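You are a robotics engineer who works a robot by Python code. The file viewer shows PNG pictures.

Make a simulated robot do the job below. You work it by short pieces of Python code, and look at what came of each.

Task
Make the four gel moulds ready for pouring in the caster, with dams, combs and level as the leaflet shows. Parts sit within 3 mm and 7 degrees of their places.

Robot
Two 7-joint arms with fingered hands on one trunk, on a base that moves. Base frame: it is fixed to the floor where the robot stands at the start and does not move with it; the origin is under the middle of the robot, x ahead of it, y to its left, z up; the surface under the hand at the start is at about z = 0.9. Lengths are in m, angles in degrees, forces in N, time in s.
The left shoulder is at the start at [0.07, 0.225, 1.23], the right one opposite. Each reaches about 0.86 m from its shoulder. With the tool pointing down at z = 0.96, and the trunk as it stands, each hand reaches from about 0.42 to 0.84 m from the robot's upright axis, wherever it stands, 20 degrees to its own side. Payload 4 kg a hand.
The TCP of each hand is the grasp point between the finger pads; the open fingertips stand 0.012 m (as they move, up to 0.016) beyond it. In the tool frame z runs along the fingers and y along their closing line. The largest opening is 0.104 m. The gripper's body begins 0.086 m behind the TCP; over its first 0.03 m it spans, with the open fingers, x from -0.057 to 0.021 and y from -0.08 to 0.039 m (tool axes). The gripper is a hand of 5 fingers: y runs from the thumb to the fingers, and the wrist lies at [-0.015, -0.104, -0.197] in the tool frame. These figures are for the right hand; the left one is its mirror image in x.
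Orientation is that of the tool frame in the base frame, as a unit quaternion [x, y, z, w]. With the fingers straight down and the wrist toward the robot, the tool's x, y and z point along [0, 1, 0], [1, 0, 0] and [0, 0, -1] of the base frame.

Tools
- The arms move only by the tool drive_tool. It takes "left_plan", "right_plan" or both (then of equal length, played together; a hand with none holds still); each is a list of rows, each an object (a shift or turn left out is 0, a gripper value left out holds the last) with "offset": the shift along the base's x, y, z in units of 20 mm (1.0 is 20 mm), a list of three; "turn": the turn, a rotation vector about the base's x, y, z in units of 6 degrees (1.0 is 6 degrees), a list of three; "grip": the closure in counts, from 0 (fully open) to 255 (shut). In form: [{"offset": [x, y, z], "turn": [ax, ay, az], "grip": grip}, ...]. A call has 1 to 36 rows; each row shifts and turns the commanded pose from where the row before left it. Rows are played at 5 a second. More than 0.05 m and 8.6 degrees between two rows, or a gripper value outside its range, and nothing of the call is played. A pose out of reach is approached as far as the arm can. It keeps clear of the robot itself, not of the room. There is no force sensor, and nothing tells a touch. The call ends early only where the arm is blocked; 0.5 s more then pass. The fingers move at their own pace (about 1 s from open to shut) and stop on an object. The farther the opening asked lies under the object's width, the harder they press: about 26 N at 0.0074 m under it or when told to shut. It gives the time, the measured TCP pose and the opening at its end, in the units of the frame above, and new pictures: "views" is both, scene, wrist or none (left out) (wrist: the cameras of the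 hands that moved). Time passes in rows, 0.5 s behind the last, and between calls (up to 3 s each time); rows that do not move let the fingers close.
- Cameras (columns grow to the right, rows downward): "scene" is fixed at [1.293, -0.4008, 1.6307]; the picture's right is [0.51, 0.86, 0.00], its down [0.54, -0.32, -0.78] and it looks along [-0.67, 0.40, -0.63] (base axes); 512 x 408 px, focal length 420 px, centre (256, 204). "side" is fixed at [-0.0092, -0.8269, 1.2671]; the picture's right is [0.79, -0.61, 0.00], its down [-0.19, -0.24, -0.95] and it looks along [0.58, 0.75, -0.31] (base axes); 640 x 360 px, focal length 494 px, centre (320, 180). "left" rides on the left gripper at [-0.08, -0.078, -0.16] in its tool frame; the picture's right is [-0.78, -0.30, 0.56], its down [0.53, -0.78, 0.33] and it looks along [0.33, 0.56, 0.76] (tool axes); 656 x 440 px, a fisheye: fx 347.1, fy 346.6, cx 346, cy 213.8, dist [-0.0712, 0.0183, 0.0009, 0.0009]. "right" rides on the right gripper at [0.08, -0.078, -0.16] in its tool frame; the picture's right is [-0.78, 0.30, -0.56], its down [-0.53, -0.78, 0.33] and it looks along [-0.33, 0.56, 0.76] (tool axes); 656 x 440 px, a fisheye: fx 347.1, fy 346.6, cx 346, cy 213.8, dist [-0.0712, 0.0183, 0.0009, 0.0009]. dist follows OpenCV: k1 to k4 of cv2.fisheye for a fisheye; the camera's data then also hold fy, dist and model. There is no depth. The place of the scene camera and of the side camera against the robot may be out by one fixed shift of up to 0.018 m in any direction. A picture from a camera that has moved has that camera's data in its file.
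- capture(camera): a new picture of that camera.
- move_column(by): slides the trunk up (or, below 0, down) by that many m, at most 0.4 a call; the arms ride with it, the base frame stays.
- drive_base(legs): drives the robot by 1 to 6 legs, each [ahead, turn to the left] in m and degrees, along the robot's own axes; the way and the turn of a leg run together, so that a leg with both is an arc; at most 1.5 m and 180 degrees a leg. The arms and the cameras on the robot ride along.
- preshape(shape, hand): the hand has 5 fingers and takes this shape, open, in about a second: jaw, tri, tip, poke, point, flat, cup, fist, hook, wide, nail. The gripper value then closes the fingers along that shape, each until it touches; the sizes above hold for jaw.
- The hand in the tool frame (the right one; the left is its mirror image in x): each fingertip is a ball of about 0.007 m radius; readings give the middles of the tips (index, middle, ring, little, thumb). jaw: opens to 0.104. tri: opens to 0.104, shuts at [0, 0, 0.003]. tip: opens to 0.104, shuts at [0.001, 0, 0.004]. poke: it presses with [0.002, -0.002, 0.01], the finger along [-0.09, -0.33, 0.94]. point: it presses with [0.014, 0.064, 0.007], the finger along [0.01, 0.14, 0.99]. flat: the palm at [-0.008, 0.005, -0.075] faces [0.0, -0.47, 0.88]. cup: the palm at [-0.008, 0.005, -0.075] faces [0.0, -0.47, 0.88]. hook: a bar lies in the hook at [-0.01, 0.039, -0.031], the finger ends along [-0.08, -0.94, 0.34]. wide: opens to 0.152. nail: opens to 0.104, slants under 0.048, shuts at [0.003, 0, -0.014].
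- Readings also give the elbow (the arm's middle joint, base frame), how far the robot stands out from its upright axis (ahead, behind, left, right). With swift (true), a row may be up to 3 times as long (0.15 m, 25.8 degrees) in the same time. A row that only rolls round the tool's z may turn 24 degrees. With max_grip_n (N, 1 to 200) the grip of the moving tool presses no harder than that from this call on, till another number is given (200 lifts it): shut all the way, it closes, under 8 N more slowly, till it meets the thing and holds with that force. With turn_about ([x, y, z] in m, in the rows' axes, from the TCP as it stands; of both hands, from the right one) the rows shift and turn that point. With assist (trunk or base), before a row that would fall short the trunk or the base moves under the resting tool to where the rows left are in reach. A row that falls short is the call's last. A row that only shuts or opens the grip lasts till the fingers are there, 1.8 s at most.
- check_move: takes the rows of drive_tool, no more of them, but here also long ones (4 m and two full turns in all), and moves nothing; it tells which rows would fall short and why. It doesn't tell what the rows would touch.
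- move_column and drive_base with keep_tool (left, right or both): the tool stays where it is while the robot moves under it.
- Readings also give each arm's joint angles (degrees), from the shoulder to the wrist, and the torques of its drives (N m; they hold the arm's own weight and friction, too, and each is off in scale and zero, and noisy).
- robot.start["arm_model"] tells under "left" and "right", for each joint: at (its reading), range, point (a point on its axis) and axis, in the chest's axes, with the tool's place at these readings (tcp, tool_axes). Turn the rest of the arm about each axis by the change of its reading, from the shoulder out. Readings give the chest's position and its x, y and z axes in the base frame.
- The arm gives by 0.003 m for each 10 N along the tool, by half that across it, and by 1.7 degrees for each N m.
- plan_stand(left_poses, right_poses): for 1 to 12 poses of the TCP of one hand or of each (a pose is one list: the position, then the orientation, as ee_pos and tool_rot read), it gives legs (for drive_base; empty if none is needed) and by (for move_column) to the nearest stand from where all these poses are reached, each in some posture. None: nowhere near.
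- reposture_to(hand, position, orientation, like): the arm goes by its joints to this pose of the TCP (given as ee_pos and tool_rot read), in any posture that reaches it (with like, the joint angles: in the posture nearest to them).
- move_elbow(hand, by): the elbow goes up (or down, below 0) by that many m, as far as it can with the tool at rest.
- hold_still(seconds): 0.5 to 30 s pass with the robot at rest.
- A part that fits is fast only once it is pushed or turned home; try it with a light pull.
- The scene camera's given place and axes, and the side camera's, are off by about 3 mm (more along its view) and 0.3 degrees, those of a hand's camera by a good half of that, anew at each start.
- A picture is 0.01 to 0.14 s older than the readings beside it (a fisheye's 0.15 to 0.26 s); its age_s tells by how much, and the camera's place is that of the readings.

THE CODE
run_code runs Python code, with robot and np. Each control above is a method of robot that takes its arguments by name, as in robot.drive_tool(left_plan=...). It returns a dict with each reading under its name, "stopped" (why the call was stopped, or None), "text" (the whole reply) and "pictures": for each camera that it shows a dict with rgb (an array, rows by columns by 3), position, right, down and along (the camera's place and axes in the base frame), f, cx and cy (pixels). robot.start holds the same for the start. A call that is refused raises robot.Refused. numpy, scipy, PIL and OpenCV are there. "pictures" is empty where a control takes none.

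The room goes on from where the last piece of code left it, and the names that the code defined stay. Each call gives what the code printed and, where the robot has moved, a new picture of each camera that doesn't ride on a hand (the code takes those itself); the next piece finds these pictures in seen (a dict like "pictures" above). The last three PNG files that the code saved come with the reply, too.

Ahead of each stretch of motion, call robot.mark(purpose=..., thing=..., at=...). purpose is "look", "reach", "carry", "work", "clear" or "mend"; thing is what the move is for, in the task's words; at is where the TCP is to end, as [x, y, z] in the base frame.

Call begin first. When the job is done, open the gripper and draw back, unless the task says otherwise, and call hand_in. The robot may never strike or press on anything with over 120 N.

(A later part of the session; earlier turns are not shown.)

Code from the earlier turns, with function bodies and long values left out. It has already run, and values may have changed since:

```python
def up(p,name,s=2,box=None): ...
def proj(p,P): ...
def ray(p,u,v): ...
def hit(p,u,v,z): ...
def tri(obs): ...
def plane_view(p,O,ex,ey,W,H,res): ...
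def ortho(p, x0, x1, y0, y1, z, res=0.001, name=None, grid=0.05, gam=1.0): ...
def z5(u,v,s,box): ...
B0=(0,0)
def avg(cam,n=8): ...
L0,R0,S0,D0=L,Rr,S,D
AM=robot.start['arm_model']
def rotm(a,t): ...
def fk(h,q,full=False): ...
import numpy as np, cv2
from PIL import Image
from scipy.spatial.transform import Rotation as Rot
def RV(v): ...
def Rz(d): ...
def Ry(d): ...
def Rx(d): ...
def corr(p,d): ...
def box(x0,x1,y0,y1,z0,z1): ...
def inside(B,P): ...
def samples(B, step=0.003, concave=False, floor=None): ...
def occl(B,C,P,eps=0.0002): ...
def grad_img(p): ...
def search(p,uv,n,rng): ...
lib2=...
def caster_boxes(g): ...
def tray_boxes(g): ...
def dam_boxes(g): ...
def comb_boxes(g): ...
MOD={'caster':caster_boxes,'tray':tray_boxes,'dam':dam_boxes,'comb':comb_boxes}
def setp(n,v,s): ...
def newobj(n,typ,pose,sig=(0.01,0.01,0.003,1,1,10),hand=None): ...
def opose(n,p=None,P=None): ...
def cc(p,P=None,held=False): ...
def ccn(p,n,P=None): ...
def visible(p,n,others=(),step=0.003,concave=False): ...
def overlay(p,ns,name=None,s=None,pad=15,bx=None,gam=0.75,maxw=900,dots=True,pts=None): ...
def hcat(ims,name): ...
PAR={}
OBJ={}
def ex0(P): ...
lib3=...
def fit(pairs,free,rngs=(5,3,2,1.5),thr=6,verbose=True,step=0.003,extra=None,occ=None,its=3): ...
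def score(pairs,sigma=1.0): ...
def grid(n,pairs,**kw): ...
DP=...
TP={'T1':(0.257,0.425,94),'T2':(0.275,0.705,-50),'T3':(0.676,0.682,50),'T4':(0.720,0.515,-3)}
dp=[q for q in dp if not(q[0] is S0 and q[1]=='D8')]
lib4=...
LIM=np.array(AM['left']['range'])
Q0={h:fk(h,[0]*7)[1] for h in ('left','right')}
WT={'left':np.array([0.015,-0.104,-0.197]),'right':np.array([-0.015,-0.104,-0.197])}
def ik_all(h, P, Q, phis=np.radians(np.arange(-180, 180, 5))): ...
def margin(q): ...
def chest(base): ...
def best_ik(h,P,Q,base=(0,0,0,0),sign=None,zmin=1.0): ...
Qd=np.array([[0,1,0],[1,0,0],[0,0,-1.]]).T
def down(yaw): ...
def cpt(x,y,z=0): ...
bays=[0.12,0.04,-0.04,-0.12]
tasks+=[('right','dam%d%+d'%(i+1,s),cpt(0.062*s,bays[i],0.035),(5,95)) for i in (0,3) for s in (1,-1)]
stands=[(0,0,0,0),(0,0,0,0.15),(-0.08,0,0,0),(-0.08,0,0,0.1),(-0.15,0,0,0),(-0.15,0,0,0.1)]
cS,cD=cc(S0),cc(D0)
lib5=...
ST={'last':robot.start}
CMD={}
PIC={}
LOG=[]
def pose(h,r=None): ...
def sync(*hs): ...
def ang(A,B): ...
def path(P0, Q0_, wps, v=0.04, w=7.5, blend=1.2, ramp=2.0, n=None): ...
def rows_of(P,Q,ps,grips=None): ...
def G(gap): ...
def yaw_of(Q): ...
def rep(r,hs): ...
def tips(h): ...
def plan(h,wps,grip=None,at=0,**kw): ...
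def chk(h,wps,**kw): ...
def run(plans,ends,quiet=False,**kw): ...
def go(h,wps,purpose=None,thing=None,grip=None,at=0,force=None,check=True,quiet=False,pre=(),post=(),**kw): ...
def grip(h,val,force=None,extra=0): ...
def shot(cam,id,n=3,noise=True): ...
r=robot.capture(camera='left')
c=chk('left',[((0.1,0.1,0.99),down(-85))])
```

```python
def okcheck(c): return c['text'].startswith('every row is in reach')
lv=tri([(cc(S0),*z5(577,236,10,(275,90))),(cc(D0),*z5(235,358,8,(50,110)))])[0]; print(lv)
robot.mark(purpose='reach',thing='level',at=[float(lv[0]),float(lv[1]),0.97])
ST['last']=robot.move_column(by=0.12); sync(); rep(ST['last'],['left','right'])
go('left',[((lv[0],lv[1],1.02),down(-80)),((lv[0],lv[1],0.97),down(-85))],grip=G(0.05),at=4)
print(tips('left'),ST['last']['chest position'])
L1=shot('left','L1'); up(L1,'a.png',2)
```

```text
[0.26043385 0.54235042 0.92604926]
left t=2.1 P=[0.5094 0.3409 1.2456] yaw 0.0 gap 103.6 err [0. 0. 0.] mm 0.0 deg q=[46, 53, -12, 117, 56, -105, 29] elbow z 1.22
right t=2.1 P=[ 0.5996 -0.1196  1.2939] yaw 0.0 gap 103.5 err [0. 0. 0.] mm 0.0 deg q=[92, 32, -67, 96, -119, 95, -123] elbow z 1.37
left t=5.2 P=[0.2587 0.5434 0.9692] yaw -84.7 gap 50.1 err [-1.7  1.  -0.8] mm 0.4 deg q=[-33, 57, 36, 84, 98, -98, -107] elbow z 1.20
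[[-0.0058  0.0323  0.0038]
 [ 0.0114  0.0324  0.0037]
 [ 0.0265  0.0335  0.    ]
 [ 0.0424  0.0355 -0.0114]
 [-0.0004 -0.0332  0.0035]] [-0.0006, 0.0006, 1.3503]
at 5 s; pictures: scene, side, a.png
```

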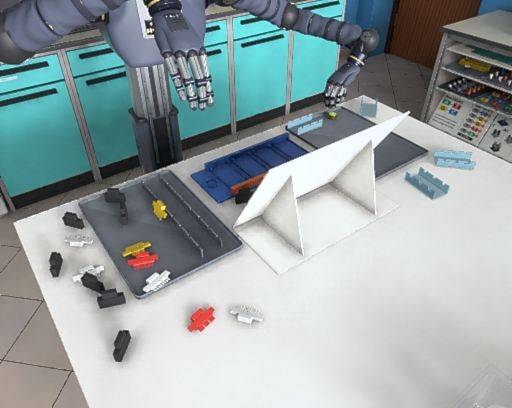

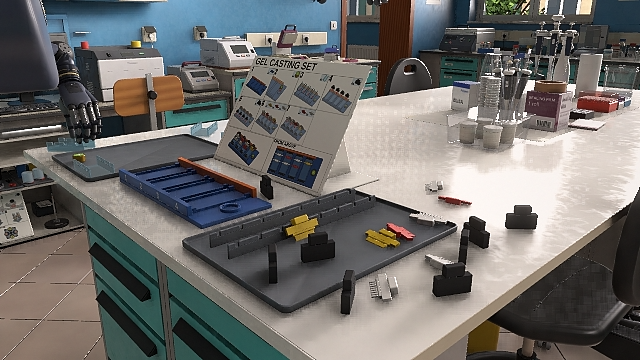

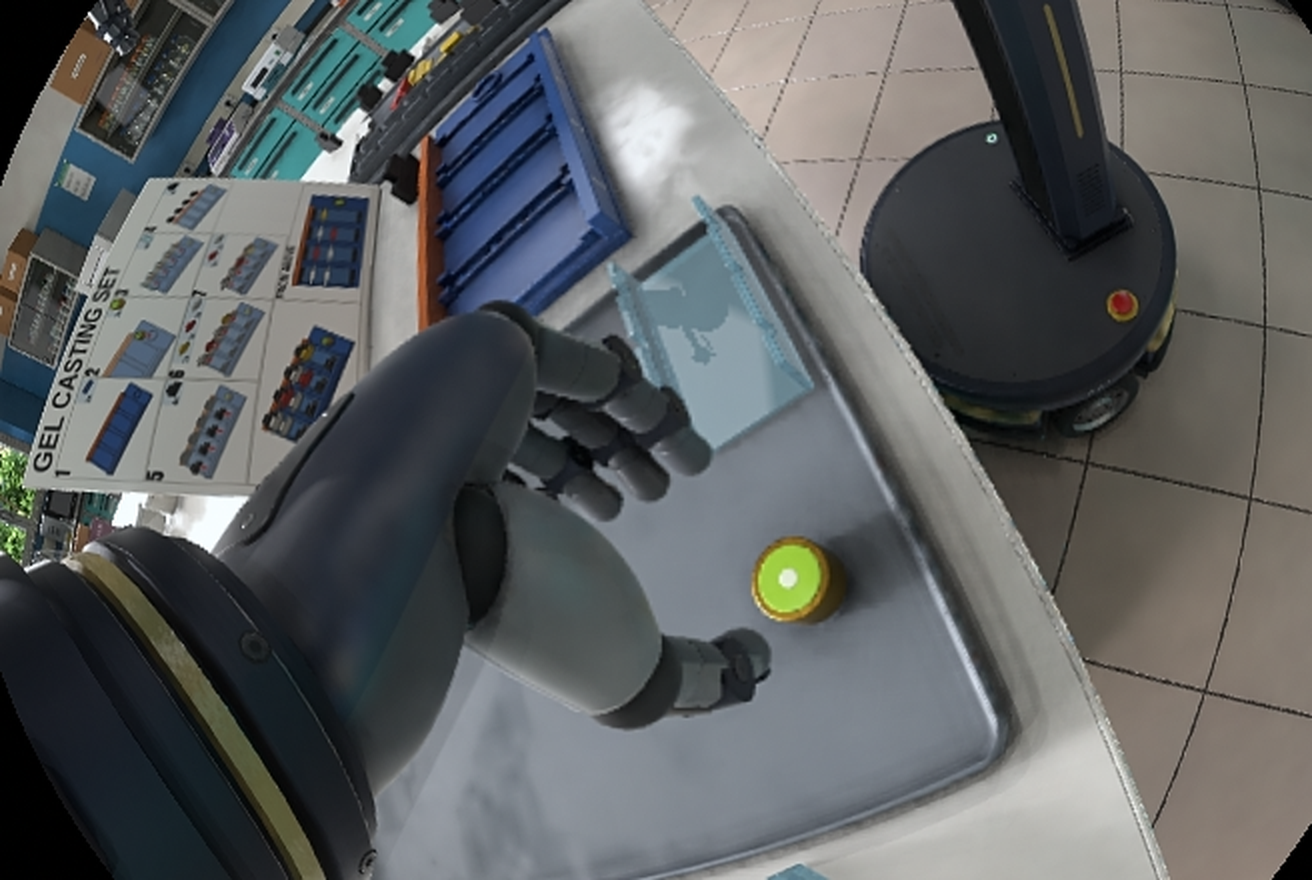

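```python
lib6=r'''
MOD['level']=lambda g: np.array([[[0,0,0],[g('v.r'),g('v.r'),g('v.h')]],[[0,0,0],[g('v.r2'),g('v.r2'),g('v.h2')]]])
MOD['ring']=lambda g: np.array([[[0,0,0],[g('g.ro'),g('g.ro'),g('g.h')]],[[0,0,0],[g('g.ri'),g('g.ri'),g('g.h')]]])
if '_vis0' not in globals(): _vis0=visible
def visible(p,n,others=(),step=0.003,concave=False):
    ty=OBJ[n]['typ']; others=[o for o in others if OBJ[o]['typ'] not in('level','ring')]
    if ty not in('level','ring'): return _vis0(p,n,others,step,concave)
    B=MOD[ty](PAR.get); t,R=opose(n,p); c=ccn(p,n); C=(np.asarray(c['position'])-t)@R; a0=np.arctan2(C[1],C[0]); rows=[]
    for a in np.arange(0,2*np.pi,0.16):
        T=(-np.sin(a),np.cos(a),0); front=np.cos(a-a0)
        if ty=='level':
            if front<0.1: rows.append((0,np.cos(a),np.sin(a),1,*T))
            if front>0.1: rows.append((0,np.cos(a),np.sin(a),0,*T))
            rows.append((1,np.cos(a),np.sin(a),1,*T))
        else: rows+=[(0,np.cos(a),np.sin(a),1,*T),(1,np.cos(a),np.sin(a),1,*T)]
    if ty=='level':
        for s in (-1,1):
            a=a0+s*np.arccos(min(1,B[0,1,0]/np.hypot(C[0],C[1])))
            for f in np.linspace(0.1,0.9,6): rows.append((0,np.cos(a),np.sin(a),f,0,0,1))
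    A=np.array(rows); bi=A[:,0].astype(int); F=A[:,1:4]; Pw=(F*B[bi,1])@R.T+t
    uv=proj(c,Pw); d=proj(c,Pw+0.001*A[:,4:]@R.T)-uv; ln=np.linalg.norm(d,axis=1); d/=ln[:,None]; H,W=p['rgb'].shape[:2]
    k=(uv[:,0]>3)&(uv[:,0]<W-4)&(uv[:,1]>3)&(uv[:,1]<H-4)
    if p.get('mask') is not None:
        ii=np.clip(uv.round().astype(int),0,[W-1,H-1]); k&=~p['mask'][ii[:,1],ii[:,0]]
    return bi[k],F[k],uv[k],np.stack([-d[k,1],d[k,0]],-1),ln[k]*2.2
def handmask(p,grow=2):
    h=p['cam']; m=np.zeros((440,656),np.uint8); mir=(lambda A:np.array(A,float)) if h=='left' else (lambda A:np.array(A,float)*[-1,1]+[692,0])
    def poly(A,hull=False):
        A=np.round(A).astype(np.int32); cv2.fillPoly(m,[cv2.convexHull(A)[:,0] if hull else A],1)
    poly(mir([[-40,278],[45,268],[107,272],[128,238],[180,188],[245,149],[262,152],[270,175],[268,215],[250,240],[285,250],[320,285],[335,320],[335,345],[315,366],[280,355],[235,322],[215,370],[190,400],[190,440],[-40,440]]))
    P,Q=p['tool'][h]; c=cc(p,None,True); T=p['tips'][h]; a=np.linspace(0,6.28,16); cir=np.stack([np.cos(a),np.sin(a)],-1)
    def ball(x,r):
        X=P+Q@x; return proj(c,X)+cir*r*347/np.linalg.norm(X-c['position'])
    for i in range(4):
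        poly(np.vstack([ball(T[i],0.0075),ball(T[i]+[0,0.008,-0.018],0.0095)]),True)
        poly(np.vstack([ball(T[i]+[0,0.008,-0.018],0.0095),mir([[255,155],[255,232]] if i else [[258,152],[262,200]])]),True)
    poly(np.vstack([ball(T[4],0.0075),ball(T[4]+[0,-0.002,-0.018],0.0105)]),True)
    poly(np.vstack([ball(T[4]+[0,-0.002,-0.018],0.0105),mir([[332,315],[305,362]])]),True)
    m|=cv2.dilate((np.asarray(p['rgb']).max(-1)<2).astype(np.uint8),np.ones((7,7),np.uint8))&(np.hypot(*np.meshgrid(np.arange(656)-346,np.arange(440)-214))>330)
    p['mask']=cv2.dilate(m,np.ones((2*grow+1,)*2,np.uint8))>0
    return p
def showmask(p,name,s=1.5):
    im=cv2.resize(np.asarray(p['rgb']),None,fx=s,fy=s); cs,_=cv2.findContours(cv2.resize(p['mask'].astype(np.uint8),None,fx=s,fy=s),cv2.RETR_LIST,cv2.CHAIN_APPROX_NONE); cv2.drawContours(im,cs,-1,(255,0,0),1); Image.fromarray(im).save(name)
'''
open('lib6.py','w').write(lib6); exec(lib6)
exec(lib3.replace("'level':'v.'","'level':'v.','ring':'g.'"))
for k,v in dict(r=0.013,h=0.018,r2=0.0105,h2=0.019).items(): setp('v.'+k,v,0.002)
for k,v in dict(ro=0.0185,ri=0.0142,h=0.006).items(): setp('g.'+k,v,0.001)
handmask(L1); showmask(L1,'b.png')
S1=shot('scene','S1');D1p=shot('side','D1')
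m=np.zeros((408,512),np.uint8); cv2.fillPoly(m,[np.array([[232,228],[268,168],[412,108],[412,150],[403,207],[280,276]])],1); LEAF=m>0; S1['mask']=LEAF
print(tri([(cc(S0),*z5(577,236,10,(275,90))),(cc(D0),*z5(235,358,8,(50,110))),(cc(L1),*z5(789,578,2,B0))]))
newobj('V','level',(0.2604,0.5424,0.0037,0,0,0),(0.005,0.005,0.0007,1e-4,1e-4,1e-4)); OBJ['V']['ontable']=True
x=hit(cc(L1),*z5(789,578,2,B0),0.9255); setp('V.x',x[0],0.005); setp('V.y',x[1],0.005)
x=cpt(0,-0.185); newobj('RG','ring',(x[0],x[1],PAR['C.z'],0,0,0),(0.003,0.003,0.003,1e-4,1e-4,1e-4))
fit([(L1,'V')],['V.x','V.y','v.r','v.h','v.r2'],rngs=(4,2))
fit([(L1,'C'),(L1,'T1')],['pic.L1.','T1.','cam.left.'],rngs=(4,3,2))
def exC(P):
    t,R=opose('C',None,P); 
    return np.r_[(P['C.z']-P['c.tb']-P['table'])/0.0002,(P['RG.z']-P['C.z'])/0.0001,((opose('RG',None,P)[0]-t)@R)[0]/0.0002]
BASE=[(L0,'C'),(R0,'C'),(S1,'C'),(D1p,'C'),(L1,'C'),(R0,'RG'),(D1p,'RG')]+dp+[(S1,n) for n in TP]+[(D1p,'T1'),(D1p,'T3'),(L0,'T4'),(L1,'T1'),(L1,'V')]
fit(BASE,['C.','c.','cam.','t.','d.','table','V.','v.','RG.','g.','pic.L1.']+[n+'.' for n in list(TP)+list(DP)],rngs=(2,1.5,1.5),extra=exC,verbose=2)
hcat([overlay(L1,['V'],maxw=400),overlay(L1,['T1','C'],maxw=700),overlay(R0,['RG'],maxw=350)],'a.png')
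```

```text
(array([0.25804245, 0.54449672, 0.92442232]), [array([-0. ,  0.2]), array([-1.3,  0.3]), array([-4.3,  1. ])])
L1/V n88 m0.18
V.x=254.8(0.1) V.y=545.4(0.1) v.r=13.5(0.2) v.h=15.4(0.7) v.r2=11.4(0.1)
L1/C n851 m0.54 L1/T1 n272 m0.50
T1.x=261.2(0.6) T1.y=420.9(1.0) T1.z=4.0(1.0) T1.rz=95.0(0.2)
L0/C n624 m0.22 R0/C n445 m0.15 S1/C n1053 m0.43 D1/C n1418 m0.24 L1/C n719 m0.42 R0/RG n77 m0.69 D1/RG n80 m0.40 S0/D1 n99 m0.14 D0/D1 n112 m0.21 S0/D2 n84 m0.26 D0/D2 n111 m0.18 S0/D3 n97 m0.25 D0/D3 n105 m0.15 S0/D4 n100 m0.30 D0/D4 n109 m0.21 S0/D5 n89 m0.23 D0/D5 n105 m0.22 S0/D6 n114 m0.26 D0/D6 n99 m0.19 S0/D7 n99 m0.21 D0/D7 n105 m0.14 D0/D8 n98 m0.20 R0/D8 n96 m0.15 R0/D5 n108 m0.42 S1/T1 n381 m0.17 S1/T2 n401 m0.48 S1/T3 n390 m0.24 S1/T4 n367 m0.17 D1/T1 n305 m0.48 D1/T3 n382 m0.31 L0/T4 n155 m0.31 L1/T1 n263 m0.47 L1/V n87 m0.21
C.x=387.5(0.6) C.y=168.3(0.7) C.z=912.0(1.1) C.rx=0.0(0.0) C.ry=-0.0(0.0) C.rz=5.1(0.1) c.Li=67.8(0.2) c.tw=10.1(0.2) c.hw=20.5(0.3) c.tb=8.6(0.4) c.Lw=162.2(0.3) c.p=79.8(0.1) c.y0=-209.3(0.4) c.g=29.3(0.1) c.wr=3.7(0.1) c.hr=5.6(0.3) c.xp=56.1(0.4) c.gp=28.0(0.5) c.gp2=32.5(0.5) c.hp=8.8(0.4) cam.scene.0=6.2(3.0) cam.scene.1=8.6(2.4) cam.scene.2=-5.7(2.1) cam.scene.3=-3.5(1.8) cam.scene.4=1.9(2.2) cam.scene.5=-0.4(1.1) cam.side.0=3.9(2.1) cam.side.1=3.0(1.4) cam.side.2=12.3(2.2) cam.side.3=-1.5(1.0) cam.side.4=-2.8(1.7) cam.side.5=-3.7(1.0) cam.left.0=-0.0(0.8) cam.left.1=1.8(0.8) cam.left.2=-1.1(0.9) cam.left.3=2.3(1.6) cam.left.4=0.9(1.5) cam.left.5=-0.7(1.6) cam.right.0=-0.2(1.1) cam.right.1=-0.3(1.0) cam.right.2=0.3(1.0) cam.right.3=1.0(2.2) cam.right.4=1.1(1.8) cam.right.5=0.6(1.8) t.a=55.0(0.3) t.b=28.3(0.2) t.h=28.1(0.5) t.t=1.3(0.3) t.n=35.1(0.8) t.w=3.3(0.5) t.d=6.9(0.5) t.f=2.3(0.4) d.t=5.6(0.1) d.w=25.9(0.2) d.h=26.5(0.3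) d.t2=5.4(0.2) d.w2=13.8(0.2) d.h2=42.3(0.3) table=903.4(1.1) V.x=255.3(0.7) V.y=546.7(0.7) V.z=3.7(0.7) V.rz=-0.0(0.0) v.r=13.2(0.3) v.h=16.5(1.2) v.r2=11.4(0.1) v.h2=19.9(0.9) RG.x=403.7(0.8) RG.y=-14.3(0.9) RG.z=912.0(1.1) RG.rz=0.0(0.0) g.ro=17.8(0.4) g.ri=14.7(0.4) g.h=6.0(0.5) T1.x=261.2(0.6) T1.y=420.9(0.7) T1.z=3.6(0.6) T1.rz=94.8(0.2) T2.x=272.1(2.2) T2.y=708.8(2.5) T2.rz=-45.6(1.1) T3.x=677.6(1.0) T3.y=686.4(1.3) T3.rz=48.6(0.7) T4.x=718.2(0.8) T4.y=517.0(0.8) T4.rz=-2.9(0.5) D1.x=336.9(1.2) D1.y=-270.4(1.3) D1.z=3.8(0.6) D1.rz=-30.7(0.7) D2.x=419.8(1.2) D2.y=-270.0(1.3) D2.z=3.7(0.6) D2.rz=72.7(1.8) D3.x=378.5(1.3) D3.y=-390.1(1.4) D3.rz=-49.0(0.7) D4.x=509.6(1.3) D4.y=-455.8(1.4) D4.rz=67.6(1.2) D5.x=609.8(1.2) D5.y=-398.8(1.4) D5.rz=-56.4(0.7) D6.x=672.5(1.3) D6.y=-375.9(1.4) D6.rz=-14.0(1.4) D7.x=789.1(1.4) D7.y=-388.6(1.4) D7.rz=51.8(1.4) D8.x=513.8(0.7) D8.y=33.6(0.9) D8.rz=-13.1(0.7)
at 5 s; pictures: b.png, a.png
```

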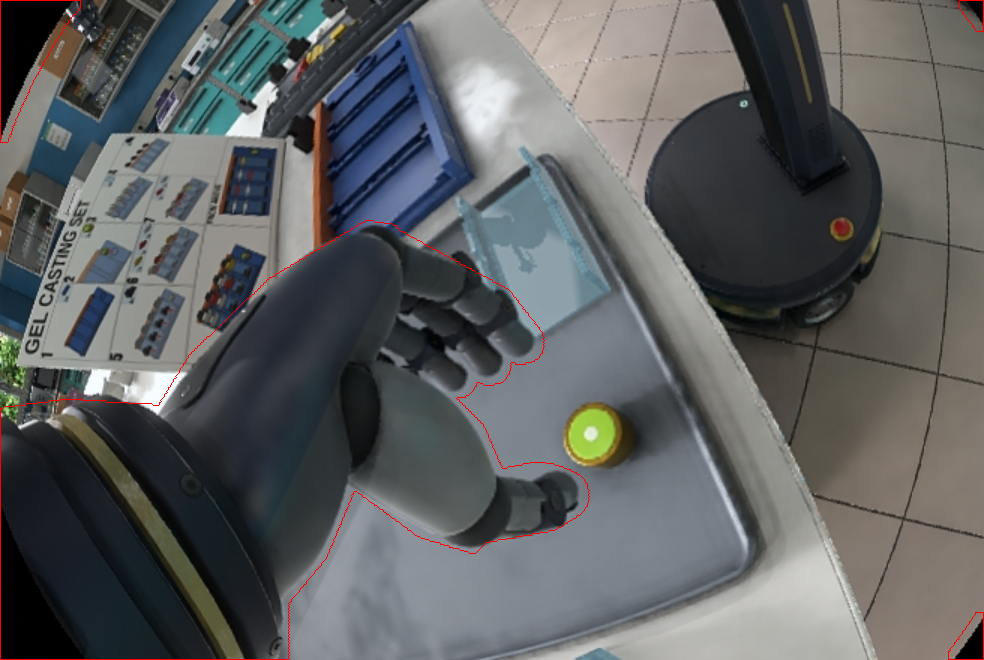

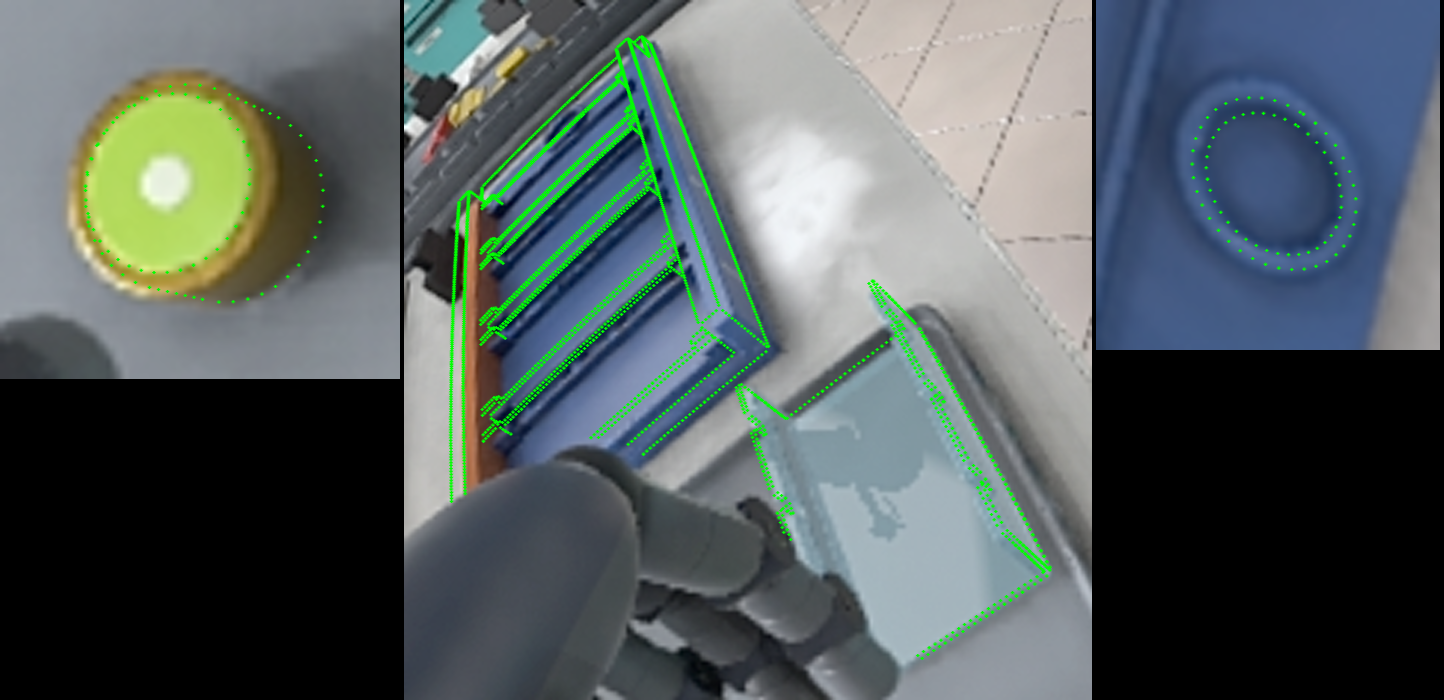

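```python
L2=shot('left','L2'); handmask(L2)
for p in (L0,L1,L2): print(p['position'],p['right'],p['down'],p['along'],p['age_s'])
def mount(p,P,Q):
    M=np.array([p['right'],p['down'],p['along']]).T; return ((p['position']-P)@Q).round(4),(Q.T@M).T.round(3)
print(mount(L0,*pose('left',robot.start))); print(mount(L1,*L1['tool']['left']))
print(cv2.phaseCorrelate(L1['rgb'][20:150,200:330,2].astype(np.float32),L2['rgb'][20:150,200:330,2].astype(np.float32)))
a=up(L2,'a.png',6,(195,5,415,235))
for k,x in dict(nl_top=(-0.078,0.160,0.021),nl_bot=(-0.078,0.160,-0.008),nr_base=(-0.078,-0.21,0),ofr=(0.078,-0.16,0.021)).items(): print(k,(proj(L2,cpt(*x))[0]-[195,5]+0.5)*6)
```

```text
[0.4308 0.2614 1.2873] [-0.2959 -0.7763 -0.5566] [-0.7767  0.5348 -0.3331] [ 0.5562  0.3336 -0.7612] 0.229
[0.173  0.6135 1.13  ] [-0.8013  0.2253 -0.5542] [ 0.4614  0.8224 -0.3327] [ 0.3808 -0.5223 -0.7631] 0.248
[0.173  0.6135 1.13  ] [-0.8013  0.2253 -0.5542] [ 0.4614  0.8224 -0.3327] [ 0.3808 -0.5223 -0.7631] 0.248
(array([-0.0796, -0.0781, -0.1609]), array([[-0.776, -0.296,  0.557],
       [ 0.535, -0.777,  0.333],
       [ 0.334,  0.556,  0.761]]))
(array([-0.0795, -0.0777, -0.1605]), array([[-0.775, -0.298,  0.557],
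       [ 0.536, -0.776,  0.331],
       [ 0.334,  0.555,  0.762]]))
((0.5037233179185137, 0.5041058729883332), 1.0021076203962413)
nl_top [598.42194709 586.74753865]
nl_bot [698.99951765 668.67759506]
nr_base [443.37896883  39.48507548]
ofr [ 72.47075196 378.57268249]
at 5 s; pictures: a.png
```

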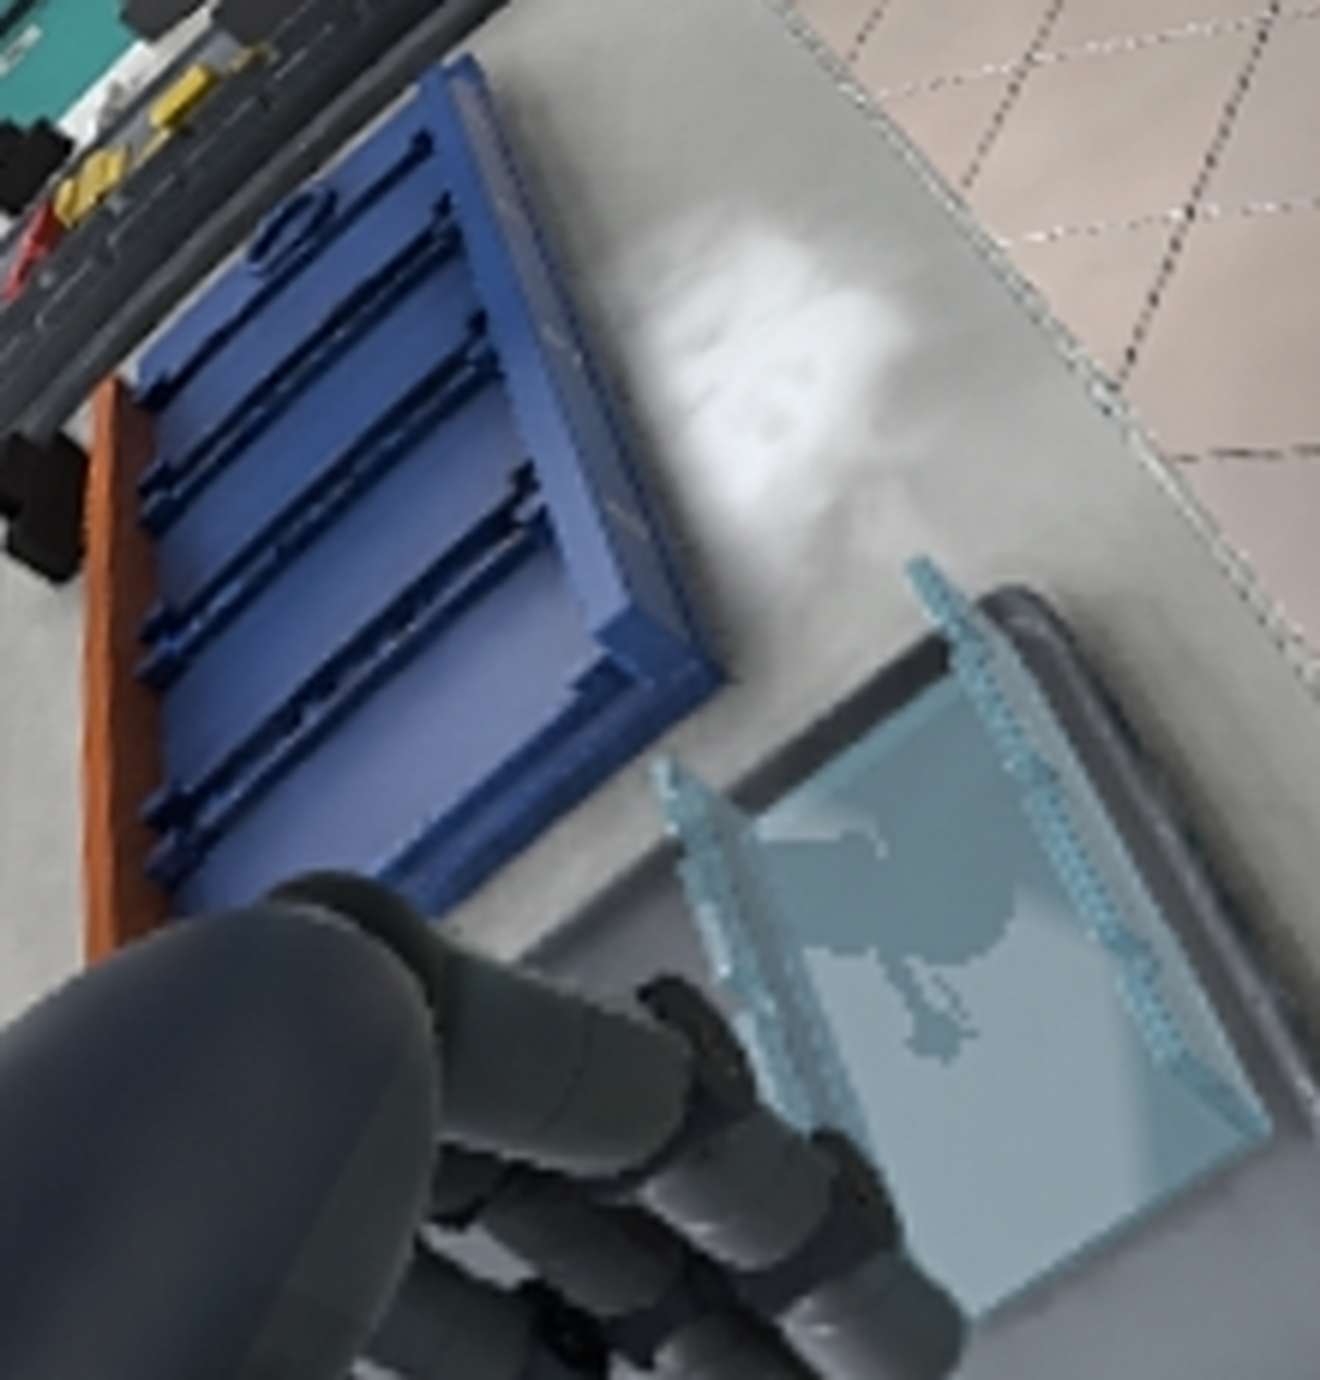

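```python
ST['last']=robot.hold_still(seconds=0.6); rep(ST['last'],['left'])
L3=shot('left','L3'); handmask(L3); p=L3; print(p['position'],p['right'],p['down'],p['along'],p['age_s'])
print(cv2.phaseCorrelate(L1['rgb'][20:150,200:330,2].astype(np.float32),L3['rgb'][20:150,200:330,2].astype(np.float32)))
print(cv2.phaseCorrelate(L1['rgb'][250:330,360:440,1].astype(np.float32),L3['rgb'][250:330,360:440,1].astype(np.float32)))
```

```text
left t=5.8 P=[0.2588 0.5433 0.9696] yaw -84.7 gap 50.1 err [-1.6  0.9 -0.4] mm 0.3 deg q=[-33, 57, 36, 85, 98, -98, -107] elbow z 1.20
[0.173  0.6132 1.1303] [-0.8013  0.2248 -0.5545] [ 0.4607  0.8232 -0.3319] [ 0.3818 -0.5214 -0.7631] 0.249
((-0.6615151448893499, 0.15767280850366205), 0.378318344974387)
((-2.283489654666006, -1.0652807798842119), 0.6582144188880921)
at 6 s; pictures: scene, side
```

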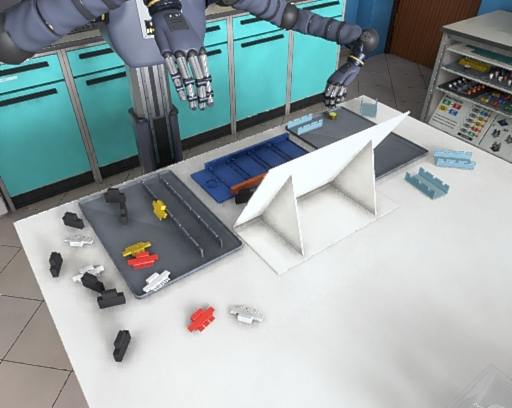

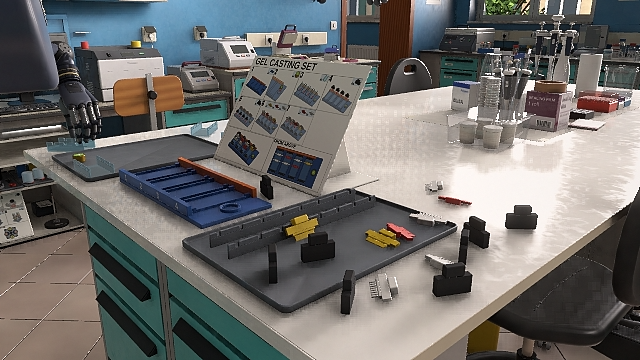

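```python
for i in range(6): PAR['cam.left.%d'%i]=0
PAR['c.Lw']=0.160;PAR['c.gp']=0.0272;PAR['c.gp2']=0.033
setp('g.ro',0.0195,0.001);setp('g.ri',0.0155,0.001)
x=cpt(0,-0.183); setp('RG.x',x[0]-0.001,0.003);setp('RG.y',x[1],0.003)
def pix(p,X,uv): return lambda P: np.concatenate([(proj(cc(p,P),opose('C',None,P)[0]+opose('C',None,P)[1]@x)[0]-u)/0.5 for x,u in zip(X,uv)])
setp('t.t',0.003,0.0002)
fit([(L3,'C')],['cam.left.','pic.L3.'],rngs=(5,4,3,2),verbose=2)
fit([(L3,'T1'),(L3,'V')],['T1.x','T1.y','T1.rz','V.x','V.y','v.r','v.r2'],rngs=(5,4,3,2))
BASE=[(L3 if p is L1 else p,n) for p,n in BASE]
ALL=['C.','c.','cam.','t.','d.','table','V.','v.','RG.','g.','pic.L3.']+[n+'.' for n in list(TP)+list(DP)]
fit(BASE,ALL,rngs=(2.5,2,1.5,1.5),extra=exC,verbose=0)
def show(*pre): print(' '.join('%s=%.1f'%(k,v if k.split('.')[-1] in('rx','ry','rz') else v*1000) for k,v in PAR.items() if k.startswith(pre)))
show('C.','c.','cam.l','cam.r','t.','table','V.','v.','RG.','g.','T1','pic.L3')
hcat([overlay(L3,['V'],maxw=400),overlay(L3,['T1','C'],maxw=700),overlay(R0,['RG'],maxw=350)],'a.png')
```

```text
L3/C n1396 m0.45
cam.left.0=-1.3(0.7) cam.left.1=-0.4(0.7) cam.left.2=-0.4(1.0) cam.left.3=-1.1(1.5) cam.left.4=-0.8(1.7) cam.left.5=2.4(1.6)
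L3/T1 n292 m0.35 L3/V n85 m0.57
T1.x=264.1(0.1) T1.y=415.8(0.2) T1.rz=94.9(0.1) V.x=258.0(0.2) V.y=544.3(0.2) v.r=13.2(0.2) v.r2=13.1(0.1)
cam.left.0=-1.2 cam.left.1=0.7 cam.left.2=-0.7 cam.left.3=-0.9 cam.left.4=0.8 cam.left.5=2.1 cam.right.0=0.2 cam.right.1=-0.4 cam.right.2=0.7 cam.right.3=-0.2 cam.right.4=0.4 cam.right.5=2.3 c.Li=67.9 c.tw=10.1 c.hw=21.0 c.tb=8.3 c.Lw=158.2 c.p=80.1 c.y0=-210.1 c.g=29.6 c.wr=3.5 c.hr=5.9 c.xp=58.5 c.gp=27.1 c.gp2=33.0 c.hp=7.8 table=902.4 C.x=387.6 C.y=169.4 C.z=910.6 C.rx=0.0 C.ry=-0.0 C.rz=5.1 t.a=54.7 t.b=28.3 t.h=28.3 t.t=3.0 t.n=34.9 t.w=3.3 t.d=7.1 t.f=3.0 T1.x=263.7 T1.y=418.1 T1.z=5.0 T1.rx=0.0 T1.ry=0.0 T1.rz=94.8 v.r=12.8 v.h=19.1 v.r2=13.2 v.h2=18.2 g.ro=19.7 g.ri=15.8 g.h=5.7 V.x=259.0 V.y=544.7 V.z=3.8 V.rx=0.0 V.ry=-0.0 V.rz=0.0 RG.x=403.9 RG.y=-12.3 RG.z=910.6 RG.rx=-0.0 RG.ry=0.0 RG.rz=-0.0 pic.L3.0=-0.1 pic.L3.1=-0.1 pic.L3.2=-0.0 pic.L3.3=0.3 pic.L3.4=-0.3 pic.L3.5=-0.0
at 6 s; pictures: a.png
```

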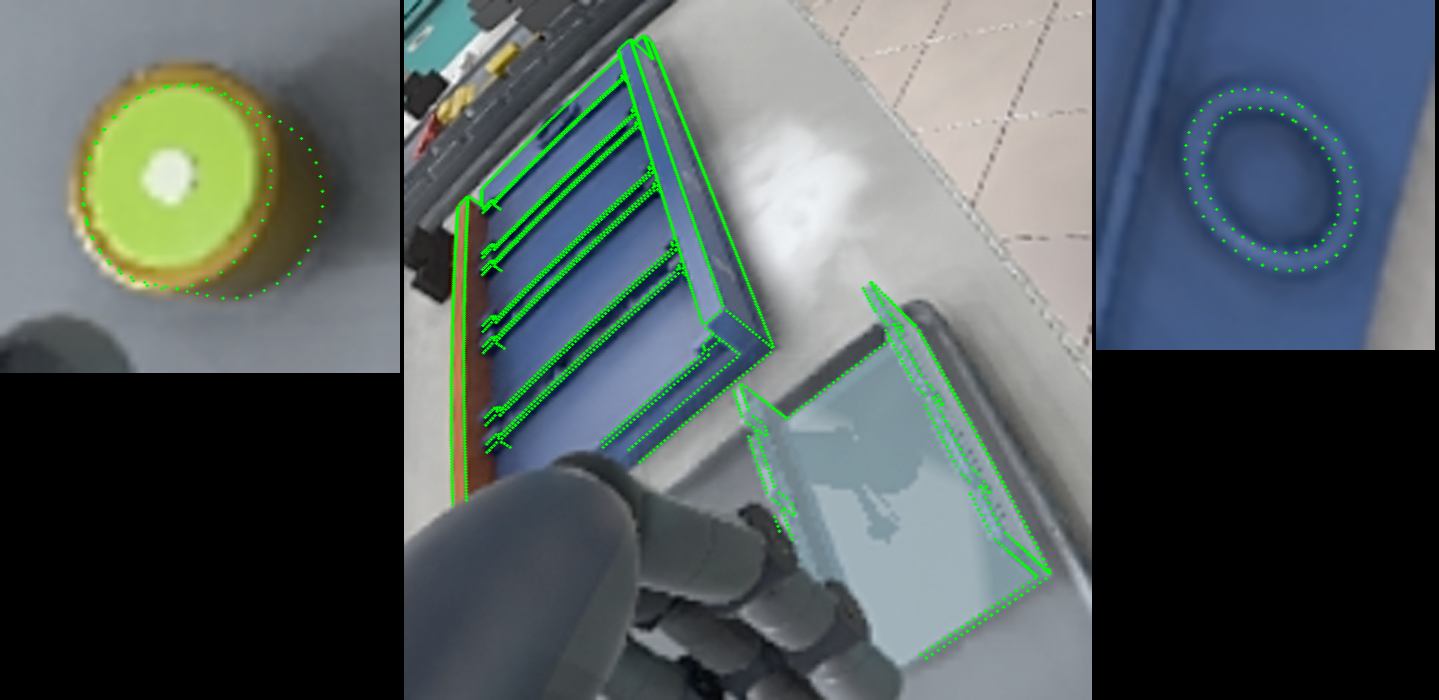

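```python
exec(lib2.split("def tray_boxes")[0].replace("g('c.y0'),Lw,","g('c.y0'),g('c.y1'),")); MOD['caster']=caster_boxes; setp('c.y1',0.161,0.002)
g=L3['rgb'].astype(int); mk=(g[...,1]>g[...,2]+60)&(g[...,1]>g[...,0]+10); mk[:260]=0;mk[:,:360]=0;mk[320:]=0;mk[:,440:]=0
cs,_=cv2.findContours(mk.astype(np.uint8),cv2.RETR_EXTERNAL,cv2.CHAIN_APPROX_NONE); e=cv2.fitEllipse(max(cs,key=len)); print(e)
X,_=tri([(cc(S0),*z5(577,236,10,(275,90))),(cc(D0),*z5(235,358,8,(50,110))),(cc(L3),*e[0])]); print(X,_)
for k,v in dict(r=0.014,h=0.018,r2=0.011,h2=0.019).items(): setp('v.'+k,v,0.001)
x=hit(cc(L3),*e[0],PAR['table']+PAR['V.z']+0.019); setp('V.x',x[0],0.005); setp('V.y',x[1],0.005)
fit([(L3,'V')],['V.x','V.y','v.'],rngs=(1.5,1.2))
hcat([overlay(L3,['V'],maxw=500),overlay(S0,['V'],maxw=350,pad=8),overlay(D0,['V'],maxw=350,pad=8)],'a.png')
```

```text
((392.1032409667969, 287.5763854980469), (30.028078079223633, 33.735748291015625), 26.435148239135742)
[0.2598693  0.54338337 0.92507414] [array([-0.1,  0.4]), array([-0.7, -0.2]), array([-1.7,  0.4])]
L3/V n79 m0.21
V.x=259.0(0.3) V.y=543.3(0.2) v.r=14.0(0.2) v.h=18.1(0.8) v.r2=11.7(0.1) v.h2=19.0(0.6)
at 6 s; pictures: a.png
```

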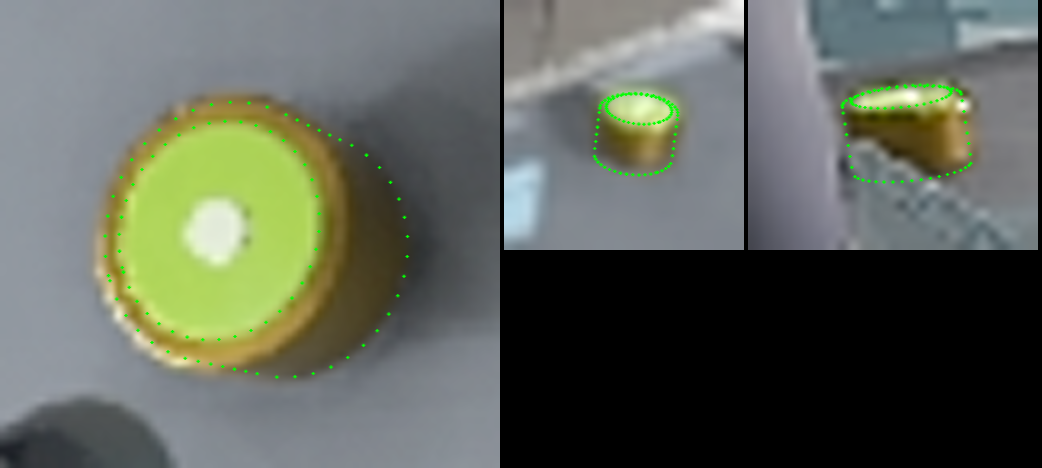

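```python
REST=[{},{}]
def rel(h,P,Q=None):
    Pm,Qm=pose(h); Pc,Qc=CMD[h]
    return (Pc+np.asarray(P)-Pm, Qc if Q is None else Q@Qm.T@Qc)
Q=pose('left')[1]; tg=np.array([0.2595,0.5433,0.9227])-Q@[0.002,0,0]
go('left',[rel('left',tg)],'reach','level',v=0.02,grip=G(0.044))
grip('left',255,force=8,extra=2)
print(tips('left'))
L4=handmask(shot('left','L4')); up(L4,'a.png',4,(240,180,460,380))
```

```text
left t=7.2 P=[0.2583 0.543  0.9246] yaw -84.7 gap 44.2 err [-0.8  0.8  1.5] mm 0.4 deg q=[-29, 55, 29, 79, 95, -94, -112] elbow z 1.18
left t=8.9 P=[0.2584 0.5432 0.9248] yaw -84.7 gap 24.7 err [-0.7  1.   1.7] mm 0.4 deg q=[-29, 55, 29, 79, 95, -94, -112] elbow z 1.18
[[-0.0056  0.0218  0.0045]
 [ 0.0106  0.0183  0.0046]
 [ 0.0268  0.0142  0.0006]
 [ 0.0425  0.0167 -0.012 ]
 [ 0.0003 -0.0196  0.0028]]
at 9 s; pictures: scene, side, a.png
```

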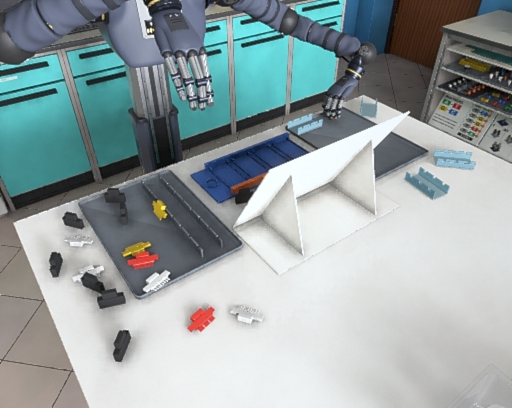

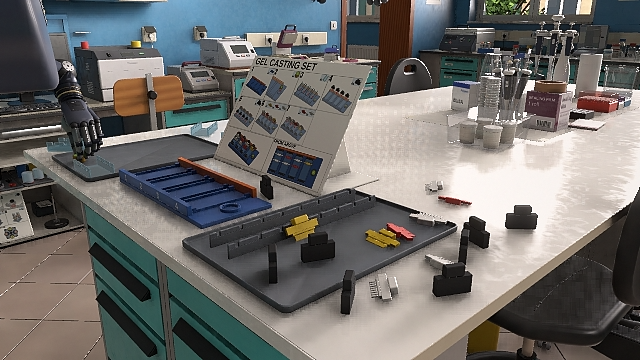

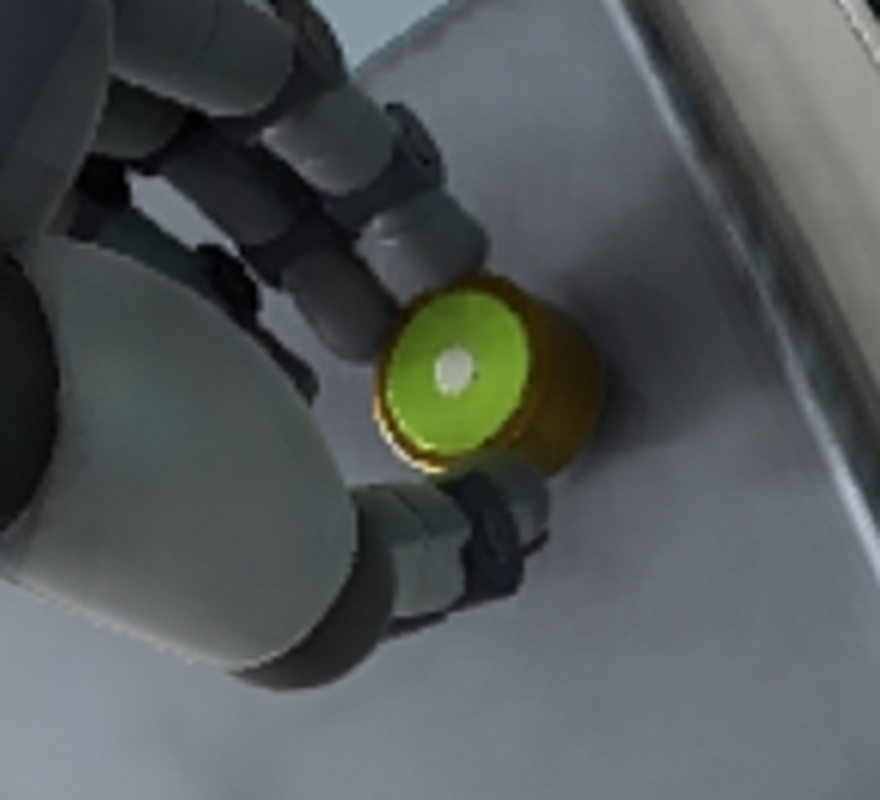

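```python
newobj('V2','level',(0.259,0.5433,0.0037,0,0,0),(0.005,0.005,0.0007,1e-4,1e-4,1e-4)); OBJ['V2']['ontable']=True
def green(p,c,r=30):
    g=p['rgb'].astype(int); mk=(g[...,1]>g[...,2]+40)&(g[...,1]>g[...,0]+10); U,V=np.meshgrid(np.arange(656),np.arange(440)); mk&=np.hypot(U-c[0],V-c[1])<r
    cs,_=cv2.findContours(mk.astype(np.uint8),cv2.RETR_EXTERNAL,cv2.CHAIN_APPROX_NONE); return cv2.fitEllipse(max(cs,key=len))
e=green(L4,(354,273)); x=hit(cc(L4),*e[0],PAR['table']+PAR['V.z']+0.019); print(e,x)
P,Q=pose('left'); vb=(np.array([x[0],x[1],PAR['table']+PAR['V.z']])-P)@Q; print('level bottom in tool',vb)
ring=opose('RG')[0]; Qp=down(-85); hov=ring+[0,0,0.020]-Qp@vb
Pc=CMD['left'][0]
go('left',[(Pc+[0,0,0.02],None,2),(Pc+[0.005,-0.01,0.075],None),(hov+[0,0.02,0.05],Qp),(hov,Qp,1.5)],'carry','level',post=REST)
L5=handmask(shot('left','L5')); up(L5,'a.png',2); print(green(L5,(354,273)))
```

```text
((354.40447998046875, 272.751953125), (33.1453742980957, 40.96232604980469), 24.94907569885254) [0.25843944 0.54269248 0.92512365]
level bottom in tool [6.72520697e-05 5.12433967e-04 1.86761391e-02]
left t=13.4 P=[ 0.4035 -0.0118  0.952 ] yaw -84.7 gap 21.8 err [-0.3  0.   2.8] mm 0.4 deg q=[22, 17, -42, 106, 50, -80, -35] elbow z 1.06
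((355.5717468261719, 272.4032897949219), (31.490781784057617, 39.37301254272461), 27.398405075073242)
at 13 s; pictures: scene, side, a.png
```

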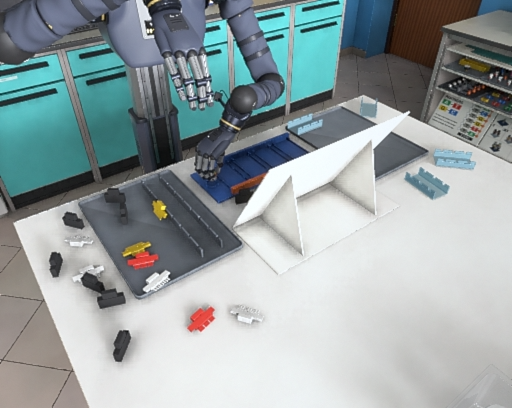

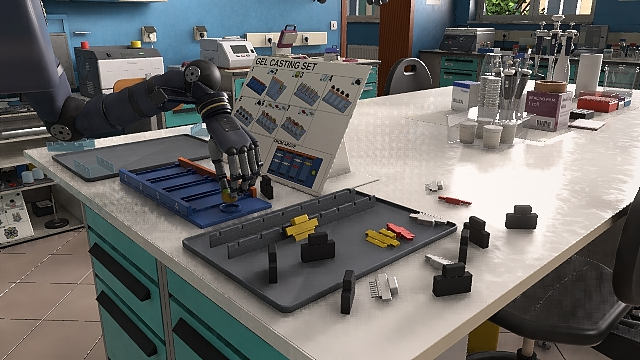

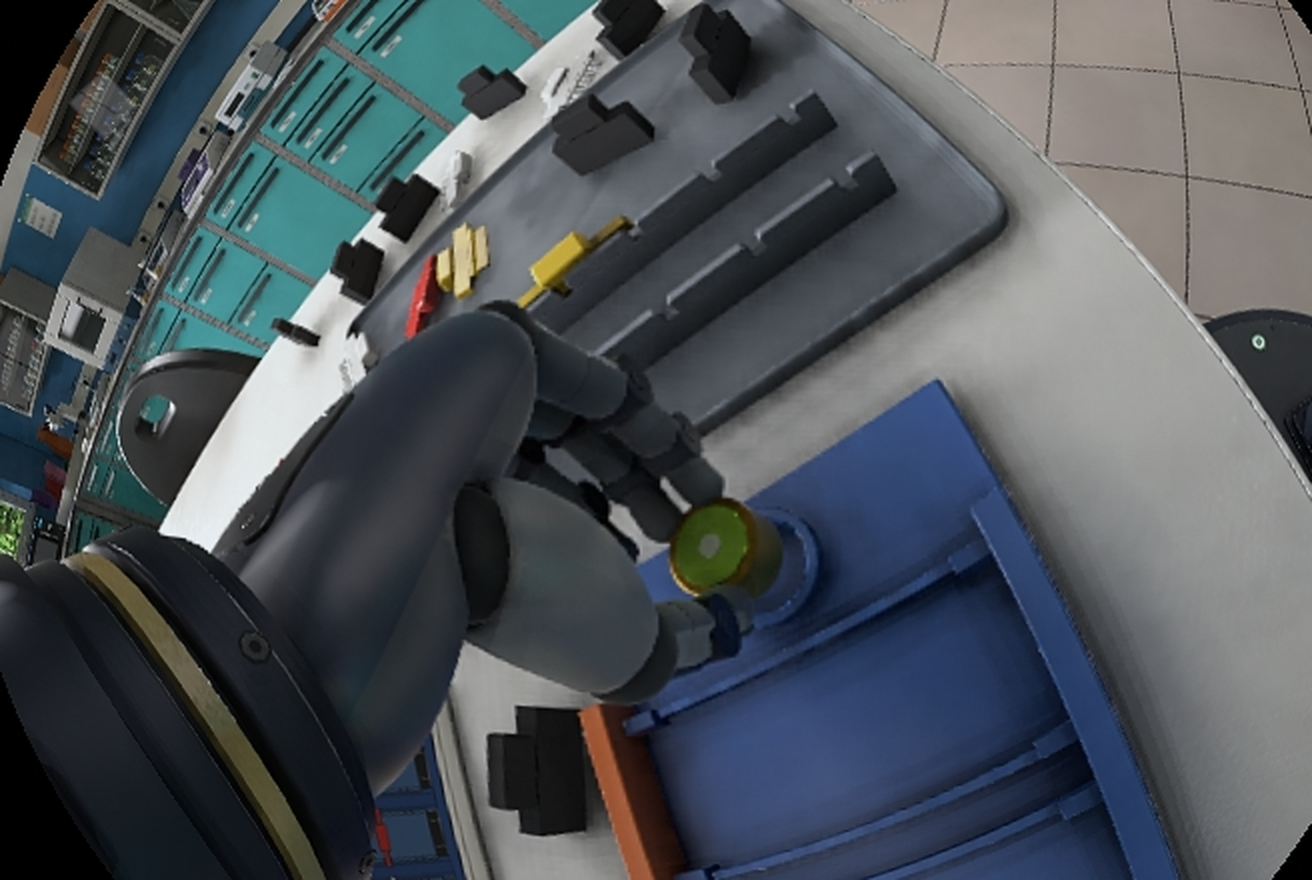

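```python
print(tips('left'))
m=L5['mask'].copy(); L5b=dict(L5); L5b['mask']=m.copy()
U,V=np.meshgrid(np.arange(656),np.arange(440)); L5['mask']=m|(np.hypot(U-361,V-274)<31)
fit([(L5,'C'),(L5,'D8'),(L5,'D1'),(L5,'D2')],['pic.L5.'],rngs=(4,3,2))
fit([(L5,'RG')],['RG.x','RG.y'],rngs=(3,2))
BASE=[q for q in BASE if q[1]!='V']+[(L5,n) for n in('C','RG','D8','D1','D2','D4','D5','D6')]; ALL+=['pic.L5.']
fit(BASE,ALL,rngs=(2.5,2,1.5,1.5),extra=exC,verbose=0)
show('C.','c.','cam.l','cam.r','t.','d.','table','RG.','g.','T1','pic.L5')
t,R=opose('C'); print('ring in C',(opose('RG')[0]-t)@R)
newobj('VH','level',(*vb,0,0,0),(0.002,0.002,0.001,3,3,1e-4),hand='left'); OBJ['VH']['pre']=down(-85).T
setp('v.r',0.0145,0.0005)
fit([(L5b,'VH')],['VH.','v.r','v.h'],rngs=(3,2,1.5))
hcat([overlay(L5,['C','RG','D8'],maxw=900),overlay(L5b,['VH','RG'],maxw=550)],'a.png')
print(opose('VH',L5),opose('RG')[0])
```

```text
[[-0.0055  0.0203  0.0042]
 [ 0.0105  0.0174  0.0037]
 [ 0.0268  0.0142  0.0006]
 [ 0.0425  0.0167 -0.012 ]
 [-0.0004 -0.0204  0.0035]]
L5/C n445 m0.38 L5/D8 n94 m0.61 L5/D1 n104 m0.55 L5/D2 n95 m0.28

L5/RG n33 m0.27
RG.x=404.2(0.2) RG.y=-12.2(0.2)
cam.left.0=-0.6 cam.left.1=1.7 cam.left.2=-1.2 cam.left.3=0.6 cam.left.4=1.6 cam.left.5=0.3 cam.right.0=-0.9 cam.right.1=-0.0 cam.right.2=-0.0 cam.right.3=0.0 cam.right.4=2.0 cam.right.5=0.8 c.Li=67.7 c.tw=10.0 c.hw=21.5 c.tb=7.4 c.Lw=161.6 c.p=80.1 c.y0=-209.3 c.g=29.6 c.wr=3.3 c.hr=5.7 c.xp=58.3 c.gp=27.2 c.gp2=32.9 c.hp=9.8 table=904.0 C.x=387.1 C.y=168.9 C.z=911.3 C.rx=0.0 C.ry=-0.0 C.rz=5.1 d.t=5.7 d.w=26.0 d.h=26.2 d.t2=4.9 d.w2=14.3 d.h2=42.0 t.a=54.7 t.b=28.3 t.h=28.0 t.t=2.9 t.n=35.1 t.w=3.2 t.d=7.1 t.f=2.4 T1.x=263.2 T1.y=418.8 T1.z=4.4 T1.rx=0.0 T1.ry=0.0 T1.rz=94.8 g.ro=19.6 g.ri=15.6 g.h=6.1 RG.x=403.6 RG.y=-12.4 RG.z=911.3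 RG.rx=-0.0 RG.ry=0.0 RG.rz=-0.0 c.y1=162.3 pic.L5.0=0.0 pic.L5.1=0.1 pic.L5.2=0.3 pic.L5.3=-0.4 pic.L5.4=1.0 pic.L5.5=0.3
ring in C [ 1.74481894e-04 -1.81977524e-01  9.97813711e-06]
L5/VH n32 m0.31
VH.x=-0.7(0.6) VH.y=0.6(0.6) VH.z=18.9(0.9) VH.rx=-1.9(1.8) VH.ry=-1.8(1.8) VH.rz=0.0(0.0) v.r=14.1(0.3) v.h=17.7(0.8)
(array([ 0.40277381, -0.01238785,  0.93314426]), array([[ 0.99961325, -0.00383118, -0.02754399],
       [ 0.00470484,  0.99948559,  0.03172401],
       [ 0.02740829, -0.03184133,  0.99911707]])) [ 0.40355342 -0.01237941  0.91131059]
at 13 s; pictures: a.png
```

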